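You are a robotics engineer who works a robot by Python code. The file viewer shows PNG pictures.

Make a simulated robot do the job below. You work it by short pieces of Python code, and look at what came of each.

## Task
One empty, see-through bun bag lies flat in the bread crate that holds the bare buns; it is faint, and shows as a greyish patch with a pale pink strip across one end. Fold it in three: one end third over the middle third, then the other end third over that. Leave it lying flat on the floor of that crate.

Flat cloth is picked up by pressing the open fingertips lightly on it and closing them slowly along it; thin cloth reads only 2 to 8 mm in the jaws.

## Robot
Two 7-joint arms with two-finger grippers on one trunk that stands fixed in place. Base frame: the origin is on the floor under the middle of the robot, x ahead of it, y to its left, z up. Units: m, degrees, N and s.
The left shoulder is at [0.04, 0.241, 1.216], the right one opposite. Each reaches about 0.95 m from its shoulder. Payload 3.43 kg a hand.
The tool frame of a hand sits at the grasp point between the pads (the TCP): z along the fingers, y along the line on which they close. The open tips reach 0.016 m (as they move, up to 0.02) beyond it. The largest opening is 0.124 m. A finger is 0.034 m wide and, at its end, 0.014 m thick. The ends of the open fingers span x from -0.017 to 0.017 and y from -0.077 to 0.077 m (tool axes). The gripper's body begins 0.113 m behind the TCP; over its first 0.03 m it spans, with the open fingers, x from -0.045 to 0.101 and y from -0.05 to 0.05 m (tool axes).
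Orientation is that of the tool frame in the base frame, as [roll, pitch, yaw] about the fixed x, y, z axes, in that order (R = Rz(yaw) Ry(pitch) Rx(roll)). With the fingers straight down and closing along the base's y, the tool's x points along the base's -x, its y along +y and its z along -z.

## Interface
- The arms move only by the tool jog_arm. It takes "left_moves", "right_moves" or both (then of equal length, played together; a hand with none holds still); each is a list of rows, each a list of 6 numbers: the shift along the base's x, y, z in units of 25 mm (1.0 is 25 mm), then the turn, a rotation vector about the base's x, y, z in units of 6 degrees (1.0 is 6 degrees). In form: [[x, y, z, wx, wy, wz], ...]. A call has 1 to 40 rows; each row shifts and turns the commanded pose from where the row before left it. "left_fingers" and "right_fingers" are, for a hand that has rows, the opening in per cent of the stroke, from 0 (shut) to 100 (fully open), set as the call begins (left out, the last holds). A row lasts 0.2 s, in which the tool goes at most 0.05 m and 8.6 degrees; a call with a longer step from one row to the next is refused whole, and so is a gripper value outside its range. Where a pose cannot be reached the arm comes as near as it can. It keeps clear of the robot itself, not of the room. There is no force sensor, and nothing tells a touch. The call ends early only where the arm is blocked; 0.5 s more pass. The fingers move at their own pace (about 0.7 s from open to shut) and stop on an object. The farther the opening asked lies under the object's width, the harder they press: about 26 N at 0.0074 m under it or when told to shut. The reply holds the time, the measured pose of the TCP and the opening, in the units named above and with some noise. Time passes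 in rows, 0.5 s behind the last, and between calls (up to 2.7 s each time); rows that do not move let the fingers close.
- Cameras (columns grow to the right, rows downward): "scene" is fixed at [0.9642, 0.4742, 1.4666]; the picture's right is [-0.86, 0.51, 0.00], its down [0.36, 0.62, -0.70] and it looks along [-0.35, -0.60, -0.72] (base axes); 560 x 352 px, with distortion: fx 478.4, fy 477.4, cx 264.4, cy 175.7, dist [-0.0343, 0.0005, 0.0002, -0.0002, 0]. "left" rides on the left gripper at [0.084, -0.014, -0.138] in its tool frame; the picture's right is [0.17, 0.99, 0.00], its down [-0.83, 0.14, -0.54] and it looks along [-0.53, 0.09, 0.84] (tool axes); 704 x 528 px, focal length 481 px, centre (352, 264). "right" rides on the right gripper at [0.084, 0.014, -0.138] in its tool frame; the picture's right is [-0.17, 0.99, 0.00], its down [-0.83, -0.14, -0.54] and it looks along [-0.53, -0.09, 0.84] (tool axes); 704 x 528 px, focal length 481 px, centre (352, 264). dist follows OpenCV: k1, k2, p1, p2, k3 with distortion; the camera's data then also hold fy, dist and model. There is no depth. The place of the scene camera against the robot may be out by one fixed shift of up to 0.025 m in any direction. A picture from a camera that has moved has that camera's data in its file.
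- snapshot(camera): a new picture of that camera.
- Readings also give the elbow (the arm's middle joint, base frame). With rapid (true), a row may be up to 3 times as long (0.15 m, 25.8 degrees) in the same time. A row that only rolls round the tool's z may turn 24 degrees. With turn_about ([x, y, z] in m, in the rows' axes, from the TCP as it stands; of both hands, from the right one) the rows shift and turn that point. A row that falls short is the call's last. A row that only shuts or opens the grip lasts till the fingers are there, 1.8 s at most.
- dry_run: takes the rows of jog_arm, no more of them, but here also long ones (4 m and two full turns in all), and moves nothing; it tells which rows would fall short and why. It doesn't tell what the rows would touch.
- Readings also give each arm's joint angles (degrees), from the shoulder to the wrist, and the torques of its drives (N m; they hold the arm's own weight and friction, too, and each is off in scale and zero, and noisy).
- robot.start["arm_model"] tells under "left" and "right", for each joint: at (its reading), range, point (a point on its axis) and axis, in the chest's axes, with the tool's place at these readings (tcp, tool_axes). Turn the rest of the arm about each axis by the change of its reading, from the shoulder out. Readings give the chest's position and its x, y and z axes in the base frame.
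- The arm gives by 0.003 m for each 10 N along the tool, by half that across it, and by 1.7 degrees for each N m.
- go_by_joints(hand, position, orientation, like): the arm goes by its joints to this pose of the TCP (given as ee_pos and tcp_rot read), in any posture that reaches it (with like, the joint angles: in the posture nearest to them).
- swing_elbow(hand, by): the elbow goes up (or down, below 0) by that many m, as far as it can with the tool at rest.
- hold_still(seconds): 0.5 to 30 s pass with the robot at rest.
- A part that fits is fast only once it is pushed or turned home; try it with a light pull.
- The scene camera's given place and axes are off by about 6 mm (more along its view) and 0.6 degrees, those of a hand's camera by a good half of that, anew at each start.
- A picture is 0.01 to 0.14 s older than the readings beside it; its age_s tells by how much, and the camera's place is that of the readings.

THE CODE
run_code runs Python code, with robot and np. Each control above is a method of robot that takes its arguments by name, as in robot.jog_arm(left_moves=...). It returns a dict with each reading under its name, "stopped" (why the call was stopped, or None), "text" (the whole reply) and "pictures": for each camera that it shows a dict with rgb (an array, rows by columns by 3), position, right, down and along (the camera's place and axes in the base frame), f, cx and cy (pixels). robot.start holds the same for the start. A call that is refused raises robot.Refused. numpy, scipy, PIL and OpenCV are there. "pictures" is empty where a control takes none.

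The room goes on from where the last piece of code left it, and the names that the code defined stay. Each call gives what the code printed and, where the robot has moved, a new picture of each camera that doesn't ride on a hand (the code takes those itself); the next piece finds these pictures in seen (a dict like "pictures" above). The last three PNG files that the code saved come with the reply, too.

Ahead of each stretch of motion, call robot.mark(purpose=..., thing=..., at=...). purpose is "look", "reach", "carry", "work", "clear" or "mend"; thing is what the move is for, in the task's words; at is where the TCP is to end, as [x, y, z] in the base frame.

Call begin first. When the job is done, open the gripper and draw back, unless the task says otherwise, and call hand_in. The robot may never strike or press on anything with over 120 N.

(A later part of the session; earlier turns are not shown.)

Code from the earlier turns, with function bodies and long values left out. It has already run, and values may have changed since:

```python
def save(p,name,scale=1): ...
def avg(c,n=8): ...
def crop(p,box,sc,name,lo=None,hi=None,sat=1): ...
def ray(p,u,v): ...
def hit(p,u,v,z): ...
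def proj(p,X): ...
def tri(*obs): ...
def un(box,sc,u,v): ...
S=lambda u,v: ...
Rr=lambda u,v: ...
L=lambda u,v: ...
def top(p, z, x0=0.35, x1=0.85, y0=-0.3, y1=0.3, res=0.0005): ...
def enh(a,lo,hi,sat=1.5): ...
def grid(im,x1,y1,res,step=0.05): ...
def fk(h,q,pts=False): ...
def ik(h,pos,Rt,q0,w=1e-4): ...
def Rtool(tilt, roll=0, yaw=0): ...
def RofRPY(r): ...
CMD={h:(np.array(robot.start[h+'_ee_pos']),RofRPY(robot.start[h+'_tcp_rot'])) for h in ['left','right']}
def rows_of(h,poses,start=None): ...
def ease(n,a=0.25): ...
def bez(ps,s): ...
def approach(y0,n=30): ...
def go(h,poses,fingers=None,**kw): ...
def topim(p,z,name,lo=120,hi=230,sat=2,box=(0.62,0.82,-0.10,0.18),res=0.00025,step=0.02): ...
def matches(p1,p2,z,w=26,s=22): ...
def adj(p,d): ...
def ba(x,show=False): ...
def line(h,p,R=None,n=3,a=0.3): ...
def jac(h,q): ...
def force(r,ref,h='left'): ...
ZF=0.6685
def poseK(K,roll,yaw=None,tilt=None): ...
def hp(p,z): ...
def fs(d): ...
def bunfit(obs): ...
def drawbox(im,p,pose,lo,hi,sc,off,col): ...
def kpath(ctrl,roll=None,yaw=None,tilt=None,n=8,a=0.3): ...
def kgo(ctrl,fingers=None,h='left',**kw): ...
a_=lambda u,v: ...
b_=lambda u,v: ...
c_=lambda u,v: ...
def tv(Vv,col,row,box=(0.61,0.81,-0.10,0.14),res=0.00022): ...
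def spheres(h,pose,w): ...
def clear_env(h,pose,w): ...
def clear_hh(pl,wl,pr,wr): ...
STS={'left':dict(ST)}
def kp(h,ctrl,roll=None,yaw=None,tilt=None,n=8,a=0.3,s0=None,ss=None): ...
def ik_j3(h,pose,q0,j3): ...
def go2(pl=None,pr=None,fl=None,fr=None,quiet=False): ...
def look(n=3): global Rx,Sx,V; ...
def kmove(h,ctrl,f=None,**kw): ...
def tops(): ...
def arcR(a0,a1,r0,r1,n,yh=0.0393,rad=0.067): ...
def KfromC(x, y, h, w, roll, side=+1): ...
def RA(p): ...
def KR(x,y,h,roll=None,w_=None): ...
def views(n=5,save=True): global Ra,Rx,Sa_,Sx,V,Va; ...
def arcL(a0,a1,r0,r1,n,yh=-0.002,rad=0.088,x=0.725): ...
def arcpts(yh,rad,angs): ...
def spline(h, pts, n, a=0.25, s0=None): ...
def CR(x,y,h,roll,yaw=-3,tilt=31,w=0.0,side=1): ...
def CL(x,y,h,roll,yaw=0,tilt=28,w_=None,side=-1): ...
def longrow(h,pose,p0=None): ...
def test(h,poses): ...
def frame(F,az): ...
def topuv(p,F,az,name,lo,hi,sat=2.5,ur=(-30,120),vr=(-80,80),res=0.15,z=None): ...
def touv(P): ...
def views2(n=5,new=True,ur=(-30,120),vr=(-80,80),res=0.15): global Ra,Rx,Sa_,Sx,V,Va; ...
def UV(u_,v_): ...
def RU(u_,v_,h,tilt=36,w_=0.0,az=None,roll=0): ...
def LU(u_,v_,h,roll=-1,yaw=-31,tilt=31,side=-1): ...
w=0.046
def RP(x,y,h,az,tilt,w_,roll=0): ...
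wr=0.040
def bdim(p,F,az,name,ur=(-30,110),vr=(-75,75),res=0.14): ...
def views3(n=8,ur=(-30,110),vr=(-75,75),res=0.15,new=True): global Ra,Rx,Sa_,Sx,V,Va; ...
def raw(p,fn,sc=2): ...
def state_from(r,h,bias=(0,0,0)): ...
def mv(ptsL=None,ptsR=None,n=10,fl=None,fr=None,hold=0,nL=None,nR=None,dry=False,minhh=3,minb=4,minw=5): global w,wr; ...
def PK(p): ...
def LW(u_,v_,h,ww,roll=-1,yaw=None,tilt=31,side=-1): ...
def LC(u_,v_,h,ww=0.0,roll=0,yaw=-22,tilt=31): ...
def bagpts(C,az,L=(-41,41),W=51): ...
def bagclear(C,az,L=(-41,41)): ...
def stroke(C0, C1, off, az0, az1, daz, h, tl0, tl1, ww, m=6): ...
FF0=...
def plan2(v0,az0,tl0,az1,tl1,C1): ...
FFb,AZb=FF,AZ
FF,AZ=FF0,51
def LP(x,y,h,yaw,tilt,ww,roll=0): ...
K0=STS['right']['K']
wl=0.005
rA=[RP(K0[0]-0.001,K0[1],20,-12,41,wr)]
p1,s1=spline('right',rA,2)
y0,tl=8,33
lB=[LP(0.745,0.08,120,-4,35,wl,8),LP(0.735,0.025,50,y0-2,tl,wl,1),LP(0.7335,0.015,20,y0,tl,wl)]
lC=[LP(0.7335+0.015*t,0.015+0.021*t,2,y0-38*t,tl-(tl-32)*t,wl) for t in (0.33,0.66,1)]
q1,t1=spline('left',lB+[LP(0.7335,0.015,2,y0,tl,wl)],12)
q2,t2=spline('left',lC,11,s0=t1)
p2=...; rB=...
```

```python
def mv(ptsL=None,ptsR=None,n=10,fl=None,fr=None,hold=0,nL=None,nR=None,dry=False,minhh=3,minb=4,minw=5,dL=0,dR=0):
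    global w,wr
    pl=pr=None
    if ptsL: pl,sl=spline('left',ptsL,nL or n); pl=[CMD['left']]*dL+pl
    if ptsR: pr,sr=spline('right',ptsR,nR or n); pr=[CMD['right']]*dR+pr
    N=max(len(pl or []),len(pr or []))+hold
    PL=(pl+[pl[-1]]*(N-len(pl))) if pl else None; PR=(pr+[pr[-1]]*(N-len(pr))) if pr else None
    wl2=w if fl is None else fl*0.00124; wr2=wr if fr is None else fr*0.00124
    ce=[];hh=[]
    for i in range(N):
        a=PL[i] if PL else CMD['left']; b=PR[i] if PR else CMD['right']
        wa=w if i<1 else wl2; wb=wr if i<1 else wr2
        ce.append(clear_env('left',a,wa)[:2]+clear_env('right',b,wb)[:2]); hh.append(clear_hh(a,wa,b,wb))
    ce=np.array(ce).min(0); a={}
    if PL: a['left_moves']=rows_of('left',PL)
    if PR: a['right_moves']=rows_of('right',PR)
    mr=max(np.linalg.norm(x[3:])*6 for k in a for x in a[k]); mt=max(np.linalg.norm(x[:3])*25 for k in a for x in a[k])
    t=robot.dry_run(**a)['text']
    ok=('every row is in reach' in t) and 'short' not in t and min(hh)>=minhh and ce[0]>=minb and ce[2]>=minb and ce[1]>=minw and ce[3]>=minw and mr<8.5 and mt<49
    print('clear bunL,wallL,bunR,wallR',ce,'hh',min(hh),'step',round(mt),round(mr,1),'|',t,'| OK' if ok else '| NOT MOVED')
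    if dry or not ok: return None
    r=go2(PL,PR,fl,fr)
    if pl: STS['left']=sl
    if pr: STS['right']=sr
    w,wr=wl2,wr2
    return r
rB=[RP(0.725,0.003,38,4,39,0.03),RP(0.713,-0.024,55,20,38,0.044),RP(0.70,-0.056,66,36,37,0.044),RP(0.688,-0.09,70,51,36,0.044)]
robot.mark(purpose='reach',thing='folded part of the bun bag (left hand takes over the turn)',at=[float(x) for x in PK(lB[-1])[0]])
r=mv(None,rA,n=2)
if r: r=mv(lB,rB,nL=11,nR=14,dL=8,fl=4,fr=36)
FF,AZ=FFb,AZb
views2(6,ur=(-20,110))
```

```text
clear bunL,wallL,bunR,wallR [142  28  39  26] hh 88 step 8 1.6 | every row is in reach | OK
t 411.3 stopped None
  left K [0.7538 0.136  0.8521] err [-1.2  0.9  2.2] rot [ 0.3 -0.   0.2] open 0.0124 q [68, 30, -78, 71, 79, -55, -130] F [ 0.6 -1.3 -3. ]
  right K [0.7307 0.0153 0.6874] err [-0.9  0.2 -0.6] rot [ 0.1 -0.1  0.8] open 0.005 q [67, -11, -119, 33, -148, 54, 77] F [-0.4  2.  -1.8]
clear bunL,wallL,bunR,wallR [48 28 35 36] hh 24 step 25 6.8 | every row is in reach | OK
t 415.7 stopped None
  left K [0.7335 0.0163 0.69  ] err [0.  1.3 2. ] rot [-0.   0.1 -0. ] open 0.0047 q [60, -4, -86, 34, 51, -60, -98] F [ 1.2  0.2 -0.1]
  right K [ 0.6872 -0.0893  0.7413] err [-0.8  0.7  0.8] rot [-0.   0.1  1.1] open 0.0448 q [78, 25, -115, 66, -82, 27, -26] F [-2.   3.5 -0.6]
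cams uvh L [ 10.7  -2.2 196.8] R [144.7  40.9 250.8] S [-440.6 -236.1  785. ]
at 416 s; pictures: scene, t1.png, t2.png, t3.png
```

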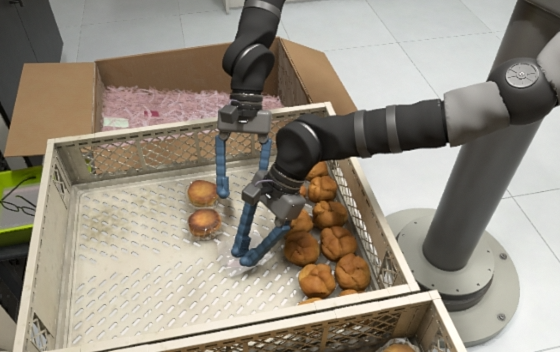

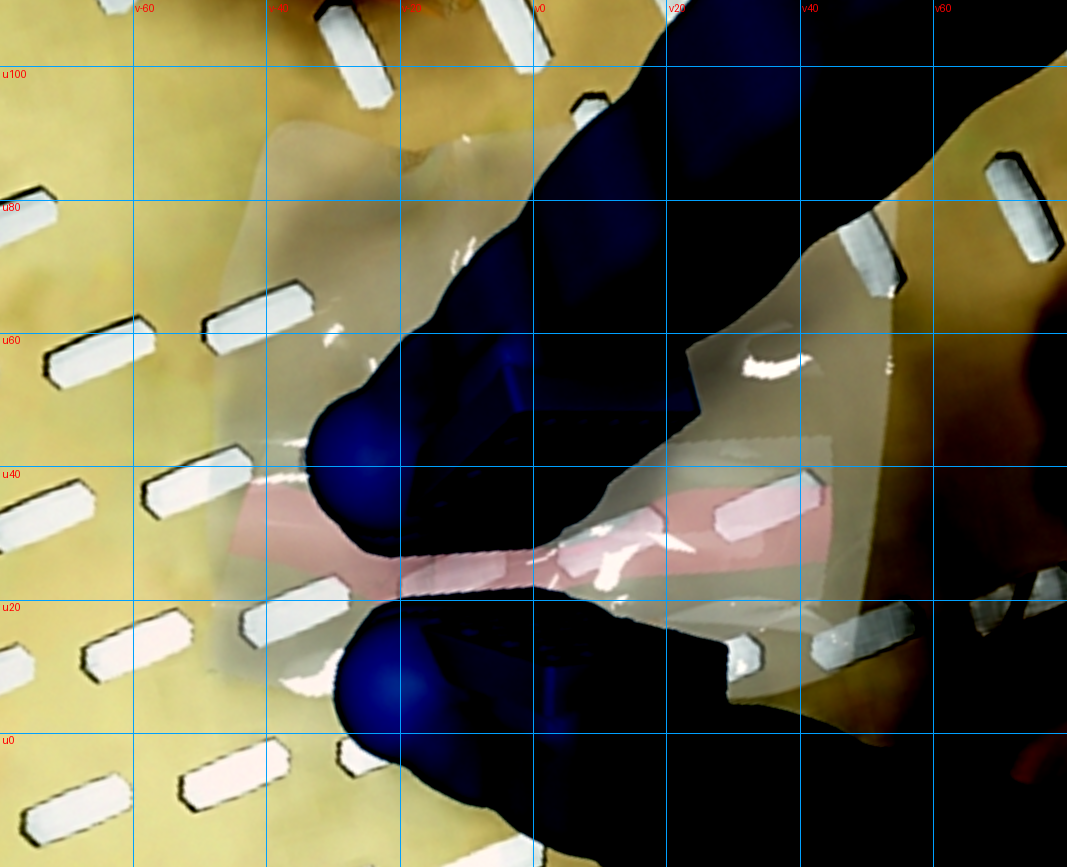

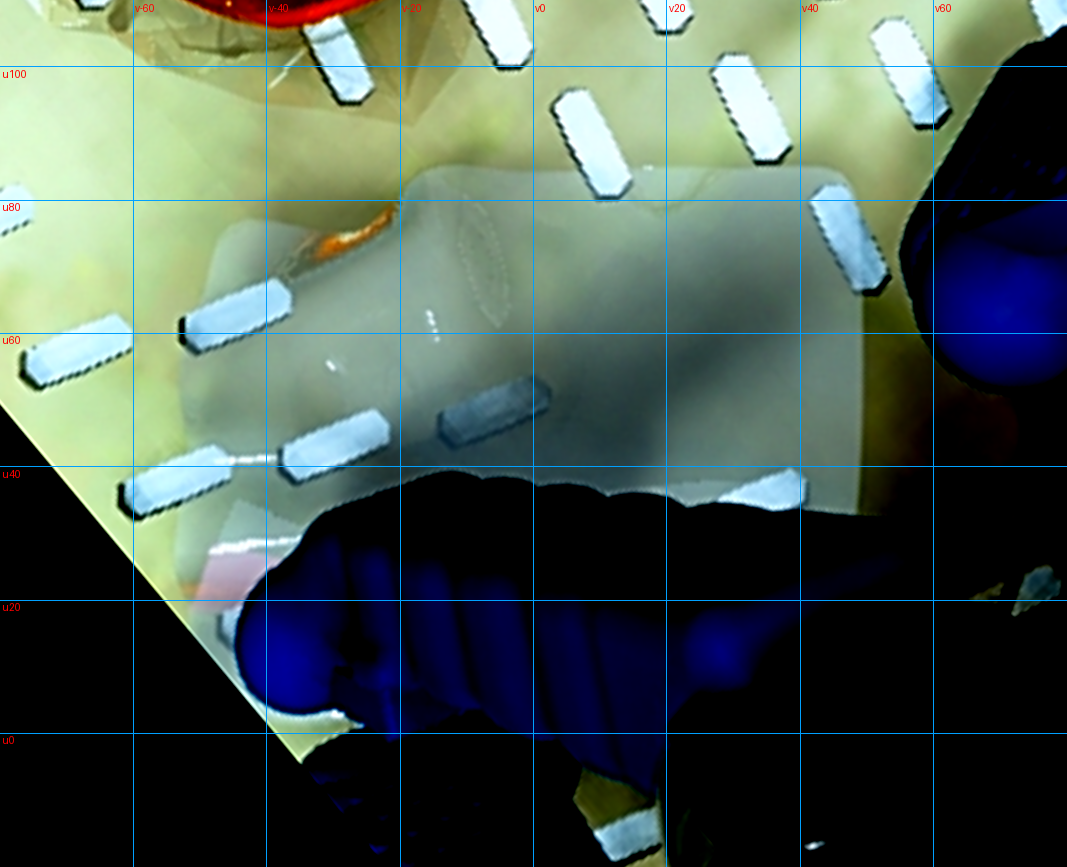

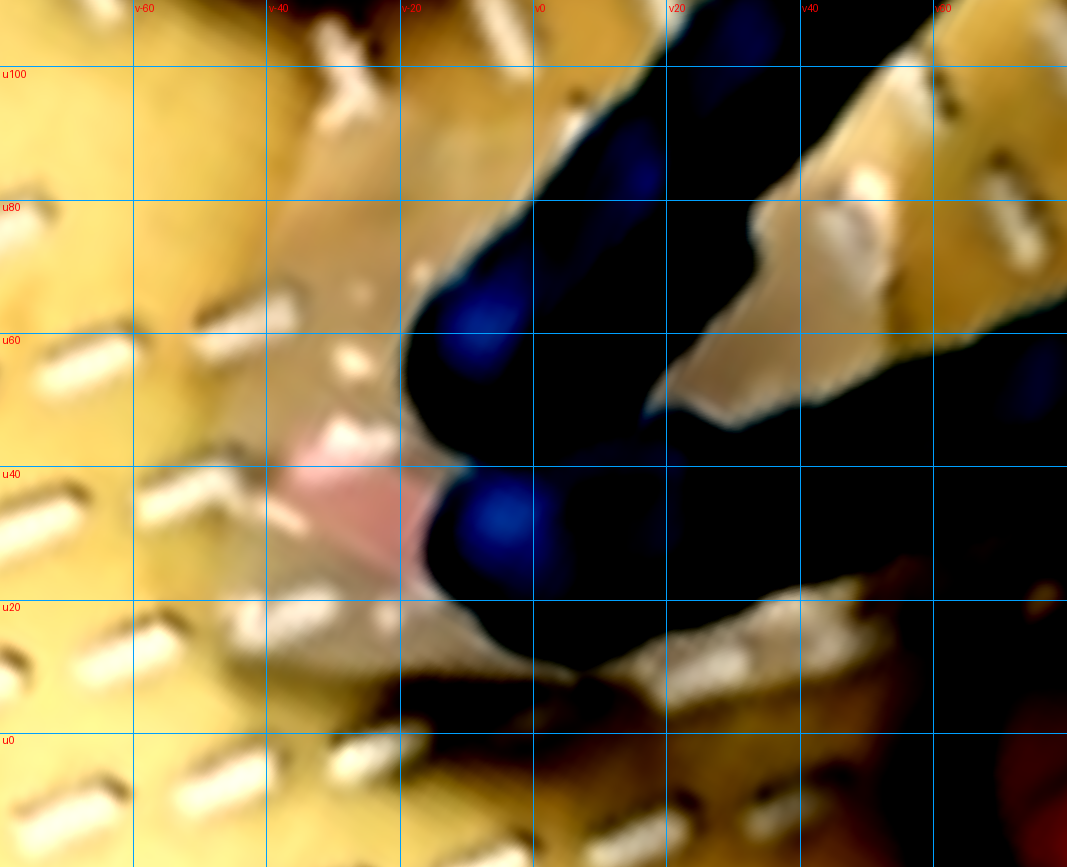

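```python
lC=[LP(0.7335+dx,0.015+dy,2,y0-38*t,tl-(tl-32)*t,wl) for t,dx,dy in ((0.25,0.003,0.010),(0.6,0.009,0.017),(1,0.015,0.021))]
robot.mark(purpose='work',thing='bun bag: turn it so that the plain end faces the right hand',at=[float(x) for x in PK(lC[-1])[0]])
r=mv([LP(0.7335,0.015,2,y0,tl,wl)],None,n=4)
if r: r=mv(lC,None,n=11)
FF,AZ=FF0,51
views2(6,ur=(-40,100))
```

```text
clear bunL,wallL,bunR,wallR [ 37  71  40 140] hh 15 step 6 0.0 | every row is in reach | OK
t 416.9 stopped None
  left K [0.7346 0.0164 0.6752] err [1.1 1.4 5.2] rot [0.2 0.  0. ] open 0.0047 q [59, -7, -86, 28, 50, -56, -100] F [0.5 1.  6.4]
  right K [ 0.687  -0.0895  0.7414] err [-1.   0.5  0.9] rot [-0.   0.1  1. ] open 0.0448 q [78, 25, -115, 66, -82, 27, -26] F [-2.2  2.8 -0.7]
clear bunL,wallL,bunR,wallR [ 37  64  40 140] hh 16 step 3 5.4 | every row is in reach | OK
t 419.8 stopped None
  left K [0.7499 0.0352 0.6759] err [ 1.3 -0.8  5.8] rot [ 0.1 -0.5  0.3] open 0.0046 q [59, 2, -79, 28, 77, -41, -171] F [-3.3  1.7 10. ]
  right K [ 0.687  -0.0895  0.7415] err [-1.   0.5  1. ] rot [-0.   0.1  1.1] open 0.0448 q [78, 25, -115, 66, -82, 27, -26] F [-2.1  2.9 -0.9]
cams uvh L [ 66.7   4.4 182.4] R [-94.2  47.6 251.1] S [ 532.3 -116.2  785. ]
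at 420 s; pictures: scene, t1.png, t2.png, t3.png
```

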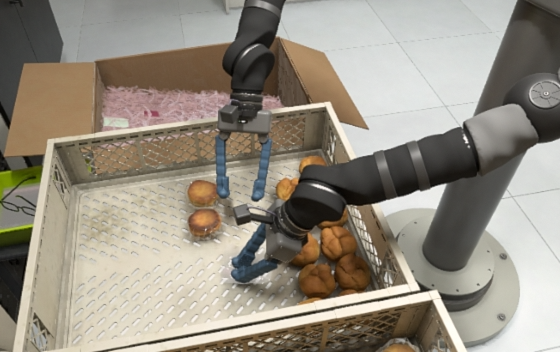

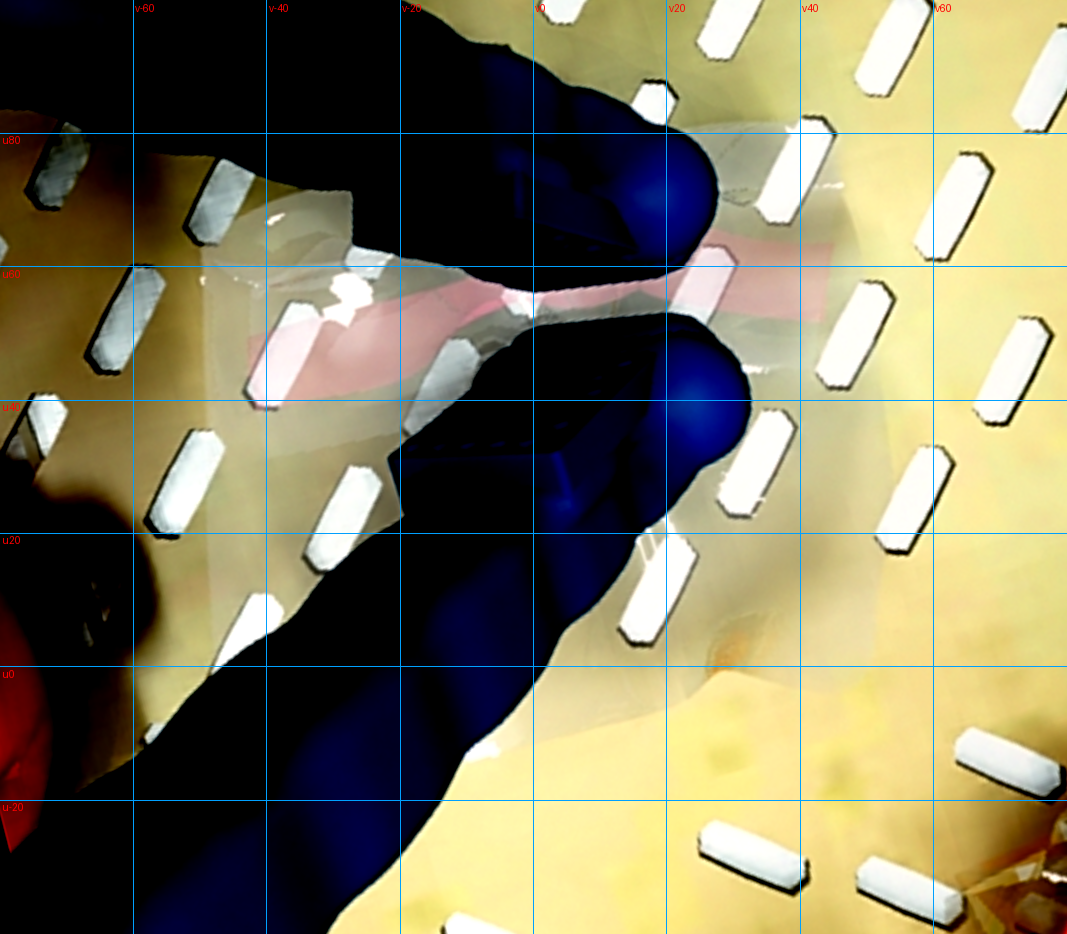

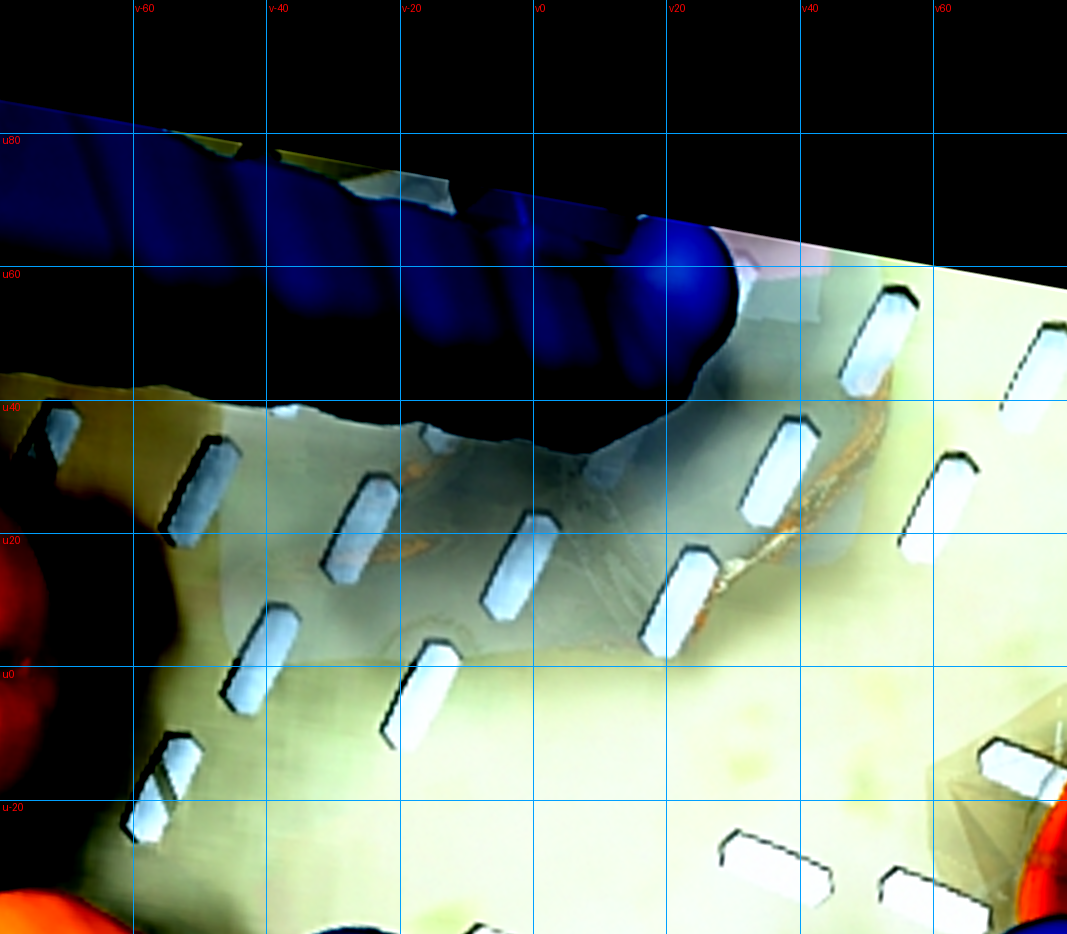

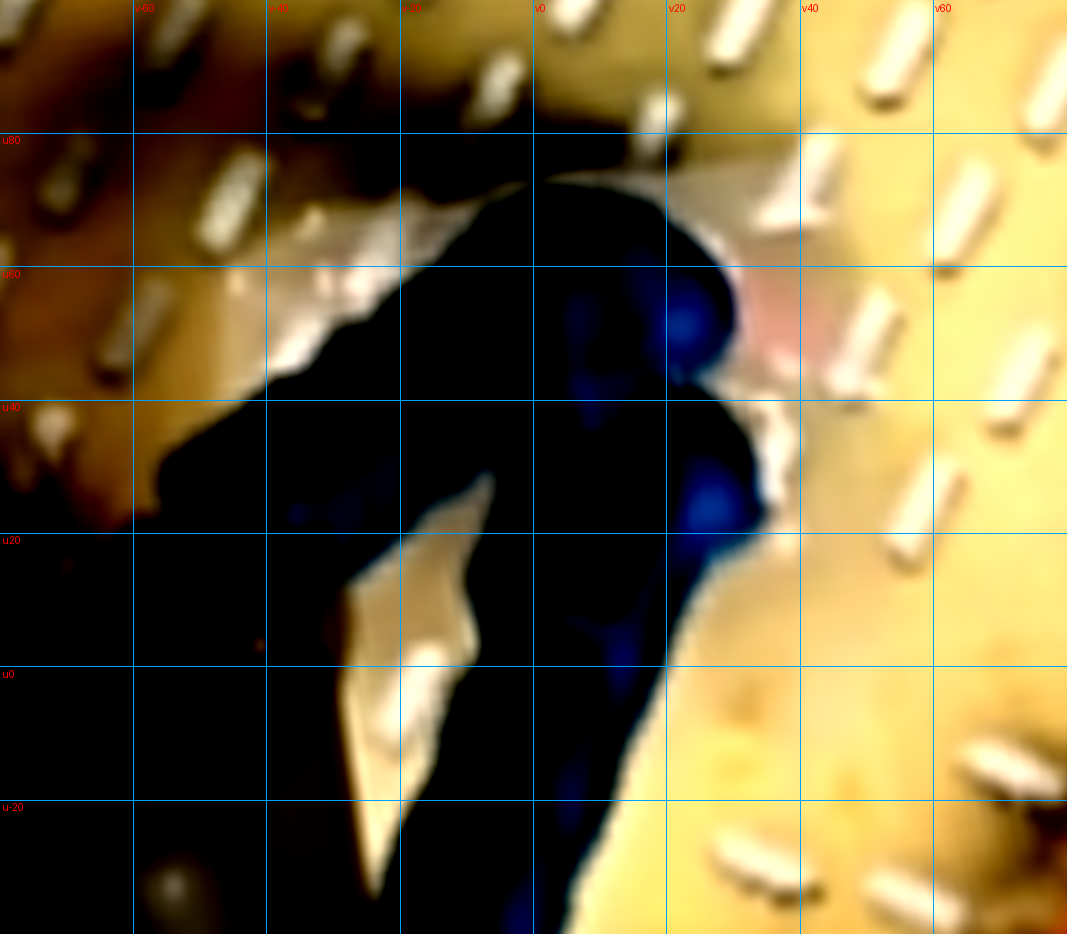

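```python
FF=tuple(UV(38.5,1)); AZ=56; print(FF,touv(STS['left']['K']))
def RK(uk,v_,hk,tilt,ww=None,az=None):
    # pose by the centre of the front knobs
    ww=wr if ww is None else ww; t=np.radians(tilt)
    return RU(uk-18*np.cos(t),v_,hk-18*np.sin(t),tilt,ww,az=AZ if az is None else az)
ptsR=[RU(-85,18,55,30,wr,az=54),RU(-76,3,32,27,wr,az=56),RU(-73,1,17,26,wr,az=57),RU(-72,1,8.3,26,wr,az=57)]
robot.mark(purpose='reach',thing='edge of the plain end of the bun bag',at=[float(x) for x in PK(ptsR[-1])[0]])
r=mv(None,ptsR,n=12)
views2(6,ur=(-85,55))
```

```text
(np.float64(0.7378331653748822), np.float64(0.026204960666764705)) [14.1  3.4  1.6]
clear bunL,wallL,bunR,wallR [ 47  71  16 141] hh 29 step 11 1.6 | every row is in reach | OK
t 422.6 stopped None
  left K [0.7501 0.0351 0.6759] err [ 1.5 -0.9  5.8] rot [ 0.1 -0.5  0.2] open 0.0046 q [59, 1, -79, 28, 77, -41, -171] F [-3.8  1.9 10.8]
  right K [ 0.6967 -0.035   0.6784] err [-1.7 -0.9 -0.4] rot [0.  0.2 1. ] open 0.0448 q [69, 5, -111, 35, -76, 44, -50] F [ 1.1  3.6 -3.7]
cams uvh L [ 27.7   6.  182.4] R [-51.8  10.6 185.6] S [502.2 -73.7 785. ]
at 423 s; pictures: scene, t1.png, t2.png, t3.png
```

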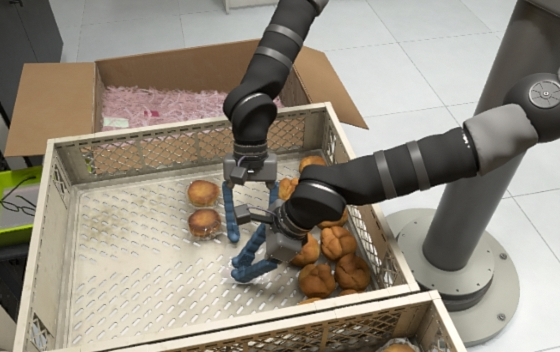

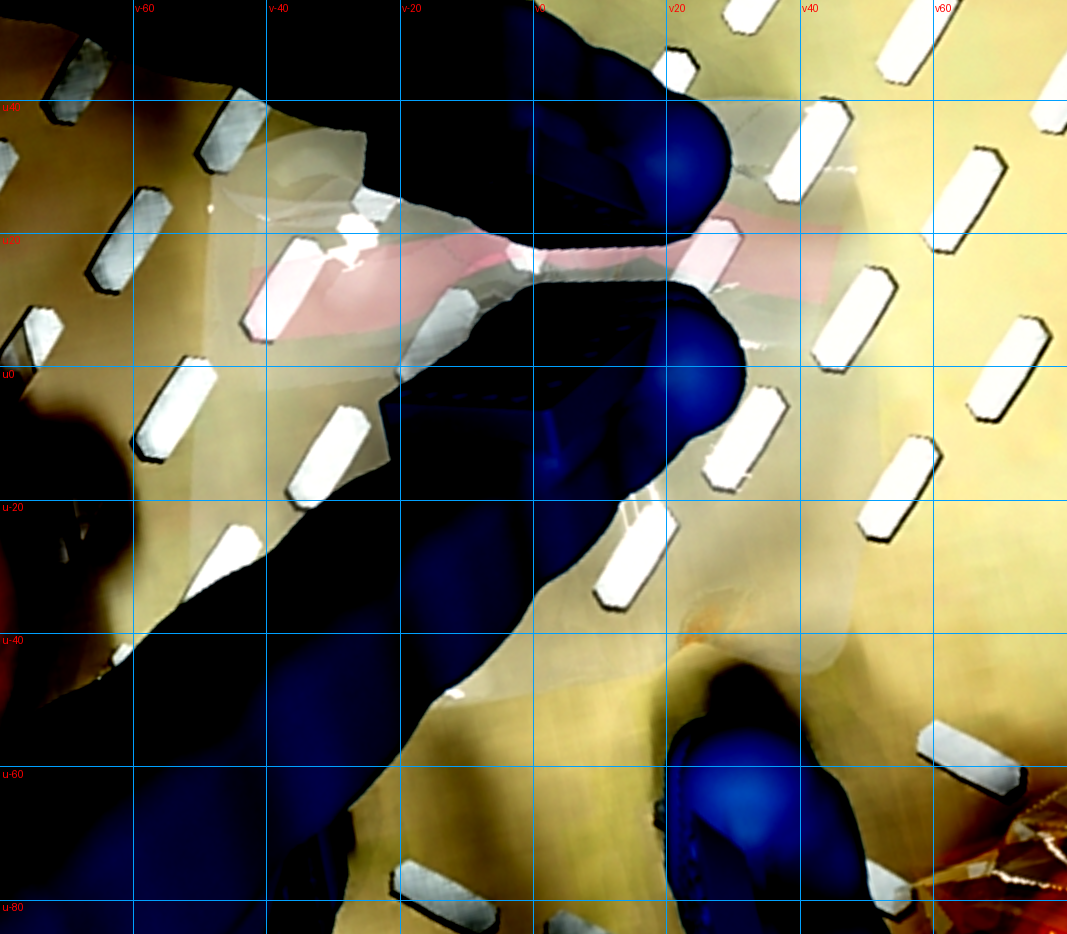

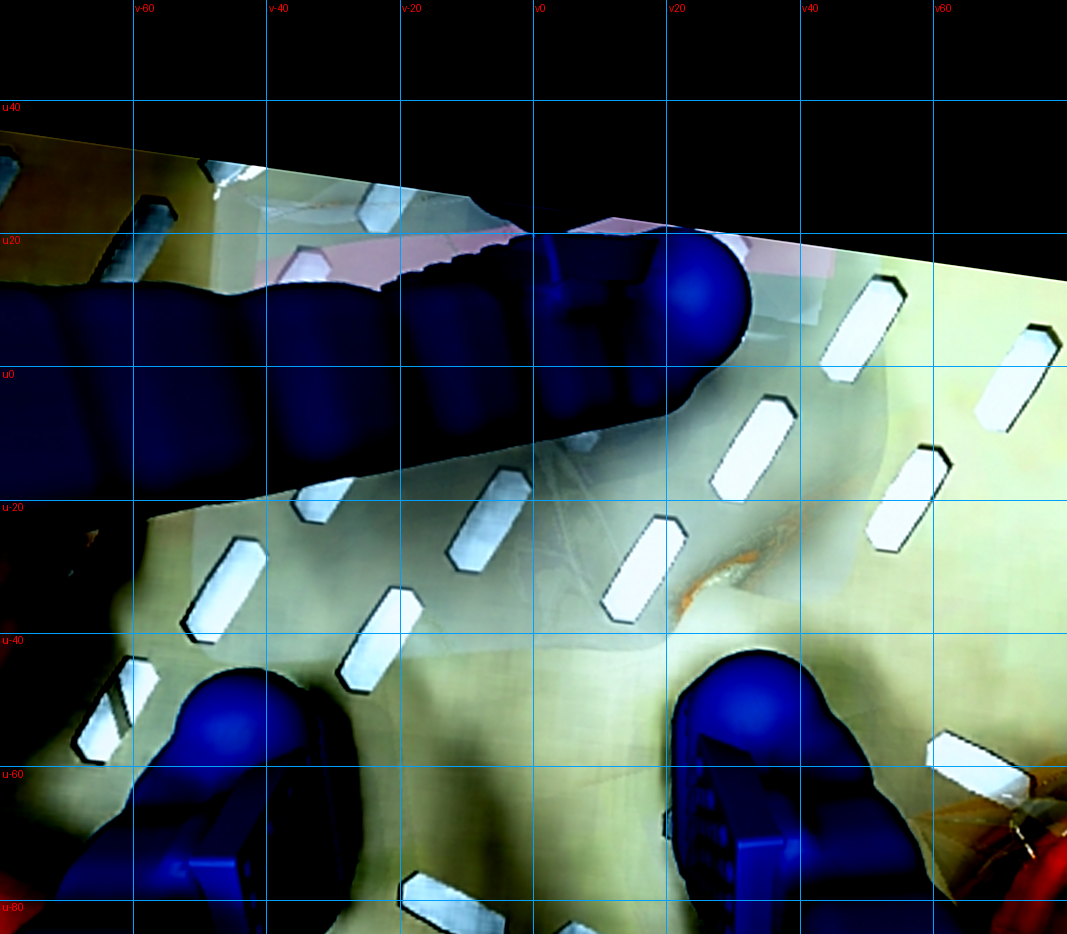

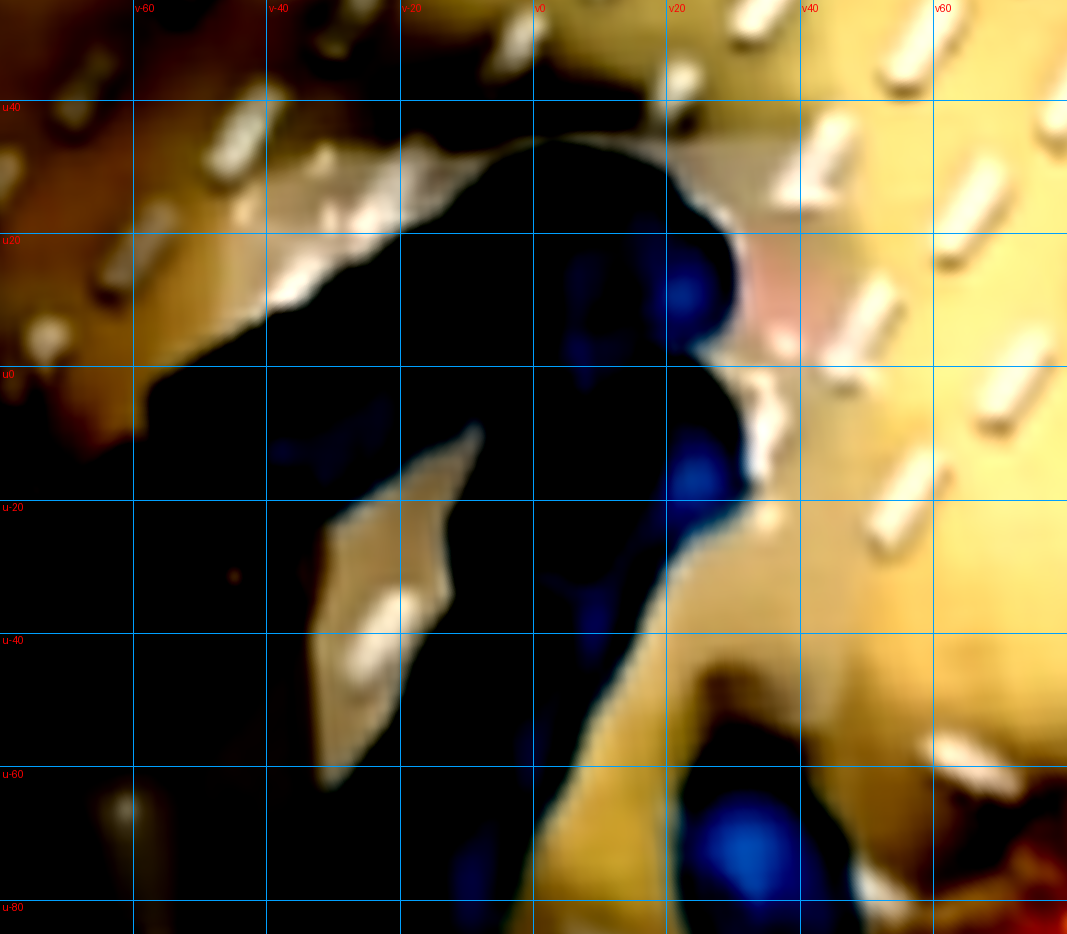

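```python
ptsR=[RK(-52,4,16.2,26,az=58),RK(-46,5,17.5,26,az=58),RK(-41,5,20,26,az=58)]
robot.mark(purpose='work',thing='plain end third of the bun bag: fold it over',at=[float(x) for x in PK(ptsR[-1])[0]])
r=mv(None,ptsR,n=8)
views2(6,ur=(-75,55))
```

```text
clear bunL,wallL,bunR,wallR [ 47  71  14 142] hh 19 step 3 0.5 | every row is in reach | OK
t 424.8 stopped None
  left K [0.7501 0.0351 0.6759] err [ 1.5 -0.9  5.8] rot [ 0.1 -0.5  0.2] open 0.0046 q [59, 1, -79, 28, 77, -41, -171] F [-2.8  1.7 10.1]
  right K [ 0.7083 -0.0231  0.682 ] err [-1.7  1.  -0.6] rot [0.  0.1 1.1] open 0.0448 q [68, 0, -109, 24, -74, 49, -60] F [ 2.7  3.4 -5.4]
cams uvh L [ 27.8   6.  182.4] R [-37.   15.5 190. ] S [502.2 -73.7 785. ]
at 425 s; pictures: scene, t1.png, t2.png, t3.png
```

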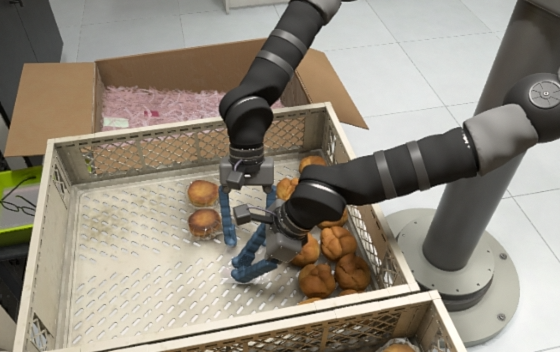

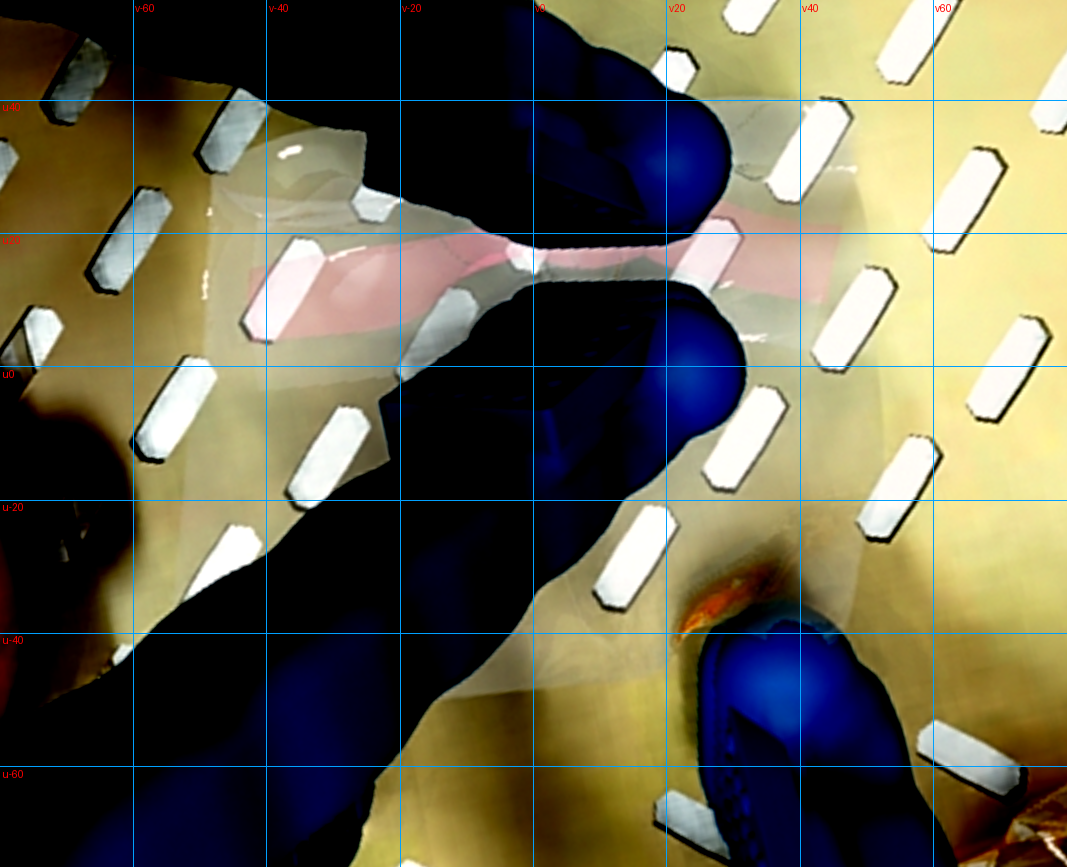

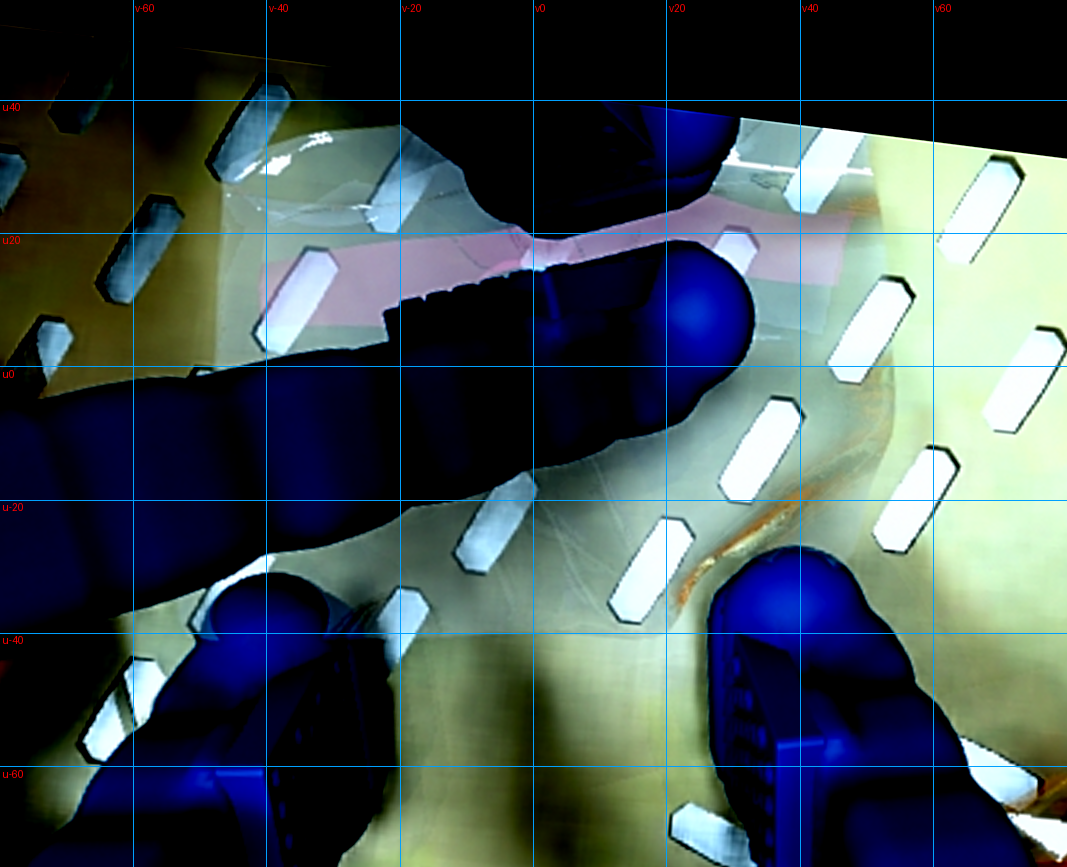

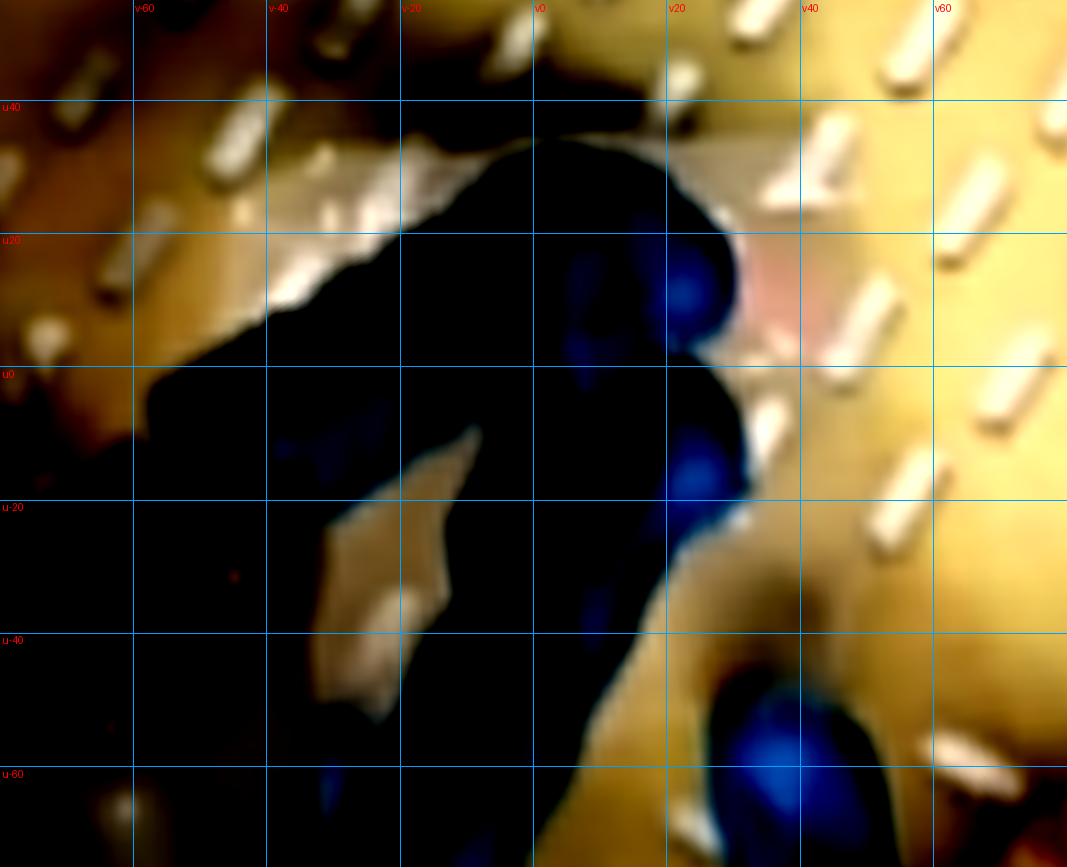

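```python
yw=-26
k=touv(STS['left']['K']); print(k)
robot.mark(purpose='reach',thing='middle third of the bun bag (hold it just behind the second fold line)',at=[float(x) for x in PK(LW(10,1,3.5,0.046,roll=-2.5))[0]])
r=mv([LC(15,3.4,14,w,0,-29,32),LC(32,2,24,w,-1,-27,32)],None,n=4)
if r: r=mv([LW(10,1,20,0.046,roll=-2.5),LW(10,1,3.5,0.046,roll=-2.5)],None,n=6,fl=37)
views2(6,ur=(-75,55))
```

```text
[14.1  3.4  1.6]
clear bunL,wallL,bunR,wallR [ 51  65  19 150] hh 19 step 11 1.2 | every row is in reach | OK
t 425.9 stopped None
  left K [0.7569 0.055  0.6929] err [-0.5  3.4  0.8] rot [ 0.  -0.1  0.3] open 0.0047 q [62, 5, -83, 35, 75, -43, -160] F [-3.7  0.7  1.2]
  right K [ 0.7085 -0.0229  0.6817] err [-1.5  1.2 -0.9] rot [0.  0.1 1.1] open 0.0448 q [68, 0, -109, 24, -74, 49, -60] F [ 2.8  4.2 -6.1]
clear bunL,wallL,bunR,wallR [ 52  61  19 150] hh 29 step 7 1.3 | every row is in reach | OK
t 427.4 stopped None
  left K [0.7576 0.0612 0.6783] err [-0.  -0.1  3. ] rot [-0.4 -0.3 -0.1] open 0.0459 q [61, 3, -83, 30, 75, -42, -163] F [-4.2  1.5  7.7]
  right K [ 0.7084 -0.0229  0.6819] err [-1.6  1.2 -0.7] rot [0.  0.1 1.1] open 0.0448 q [68, 0, -109, 24, -74, 49, -60] F [ 2.5  3.4 -5.7]
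cams uvh L [ 47.7   0.7 186.2] R [-36.7  15.6 189.9] S [502.2 -73.7 785. ]
at 427 s; pictures: scene, t1.png, t2.png, t3.png
```

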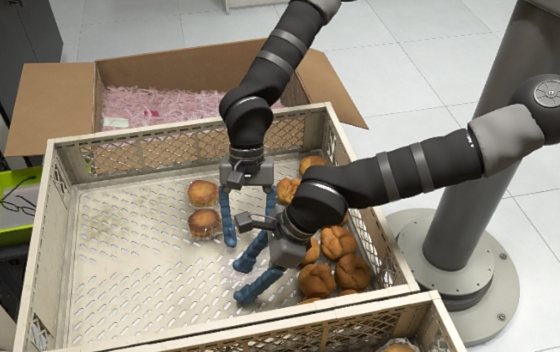

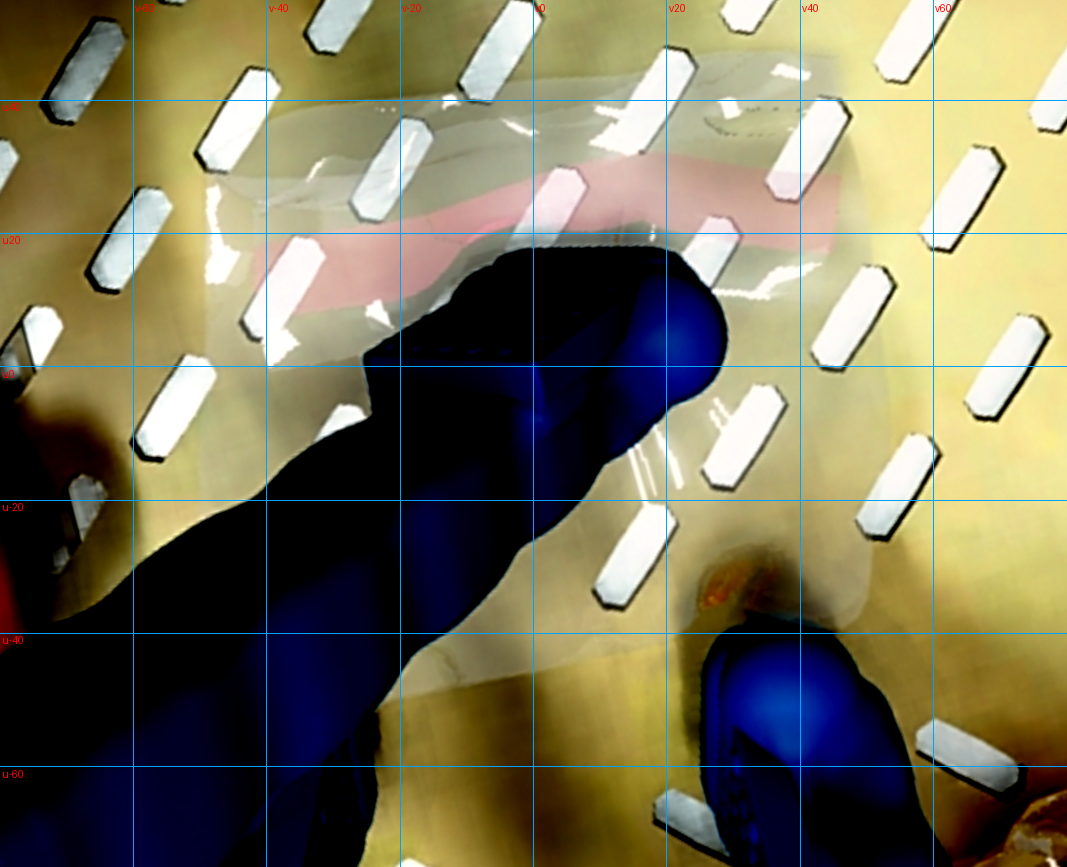

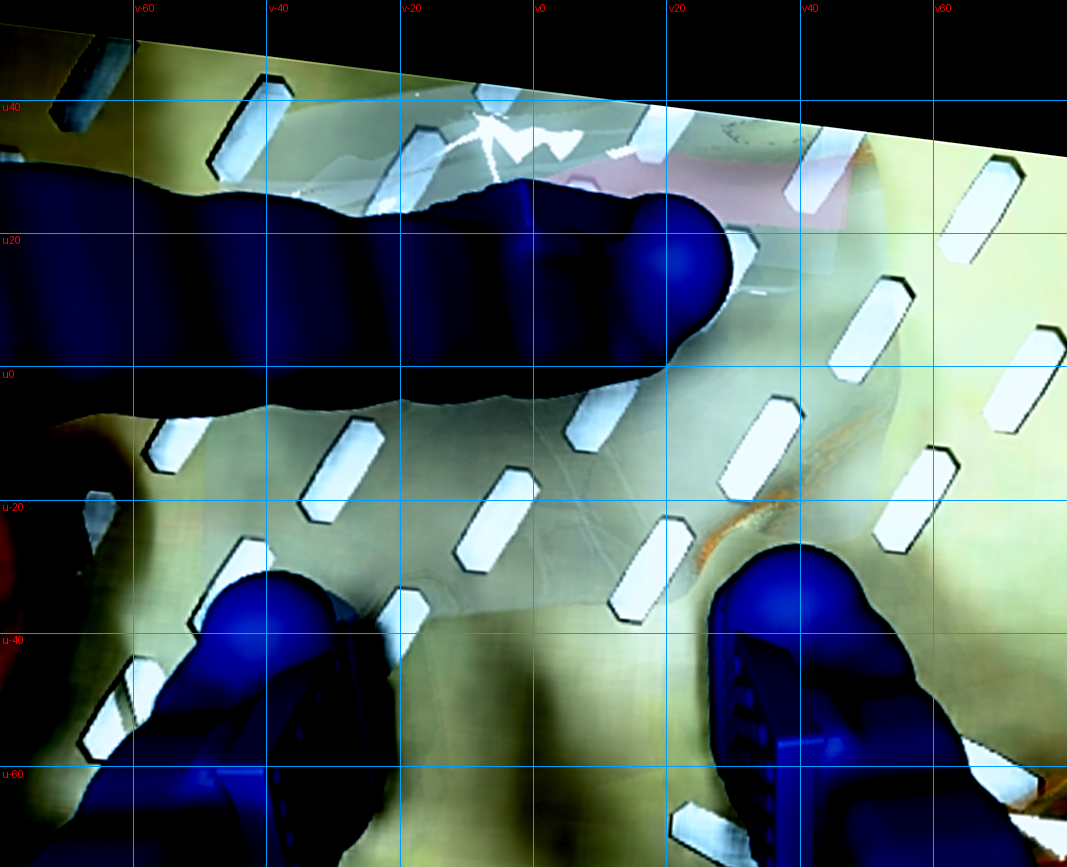

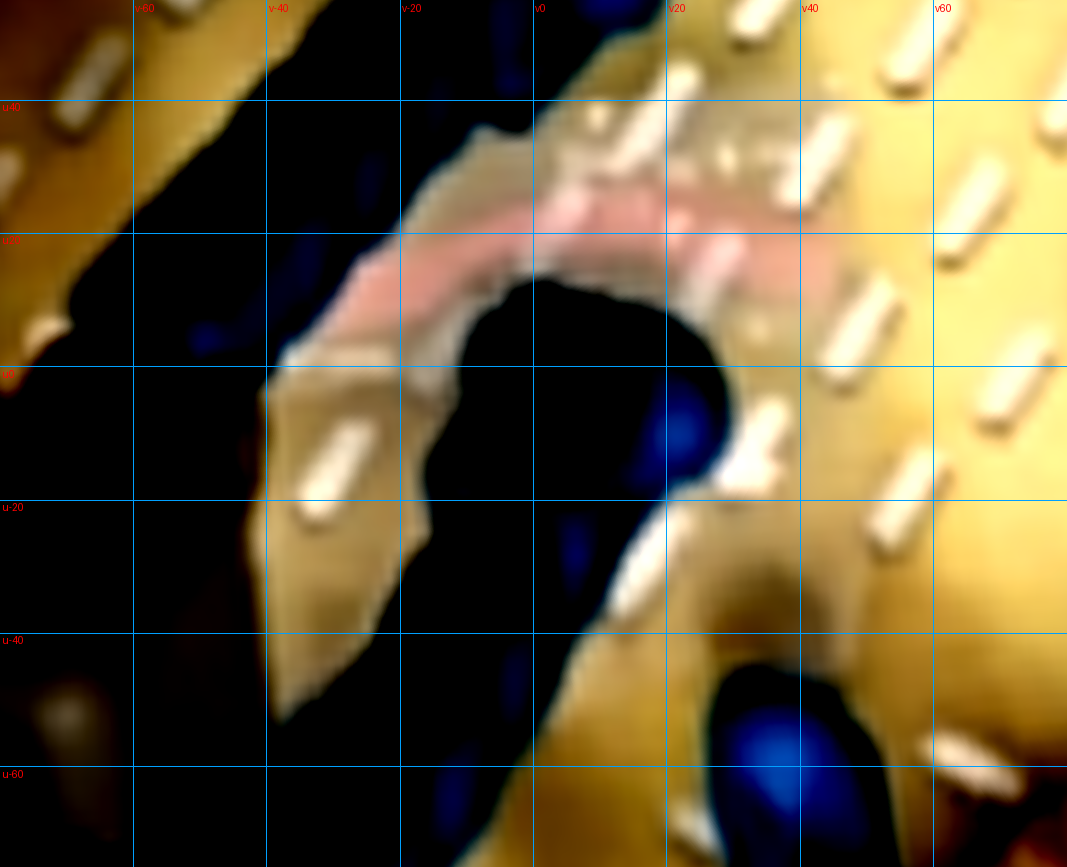

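```python
ptsL=[LW(-6,3,3.5,w,roll=-2.5)]
ptsR=[RK(-41,5.5,16.5,26,az=58),RK(-40.5,6.5,18,26,az=58),RK(-40,7,22,27,az=58)]
robot.mark(purpose='work',thing='plain end third of the bun bag: fold it over',at=[float(x) for x in PK(ptsR[-1])[0]])
r=mv(ptsL,ptsR,nL=8,nR=10,dL=1)
views2(6,ur=(-75,55))
```

```text
clear bunL,wallL,bunR,wallR [ 49  61  17 150] hh 13 step 3 0.4 | every row is in reach | OK
t 429.5 stopped None
  left K [0.7506 0.0478 0.6775] err [0.3 1.  2.2] rot [-0.4 -0.3 -0.1] open 0.0459 q [61, 3, -84, 32, 73, -43, -158] F [-2.7  0.7  7.1]
  right K [ 0.7115 -0.023   0.6853] err [-0.9  1.2  0.9] rot [-0.2  0.1  1.1] open 0.0448 q [68, 1, -108, 25, -74, 48, -60] F [ 2.5  3.9 -6.5]
cams uvh L [ 32.    3.5 185.7] R [-37.5  17.3 191.2] S [502.2 -73.7 785. ]
at 430 s; pictures: scene, t1.png, t2.png, t3.png
```

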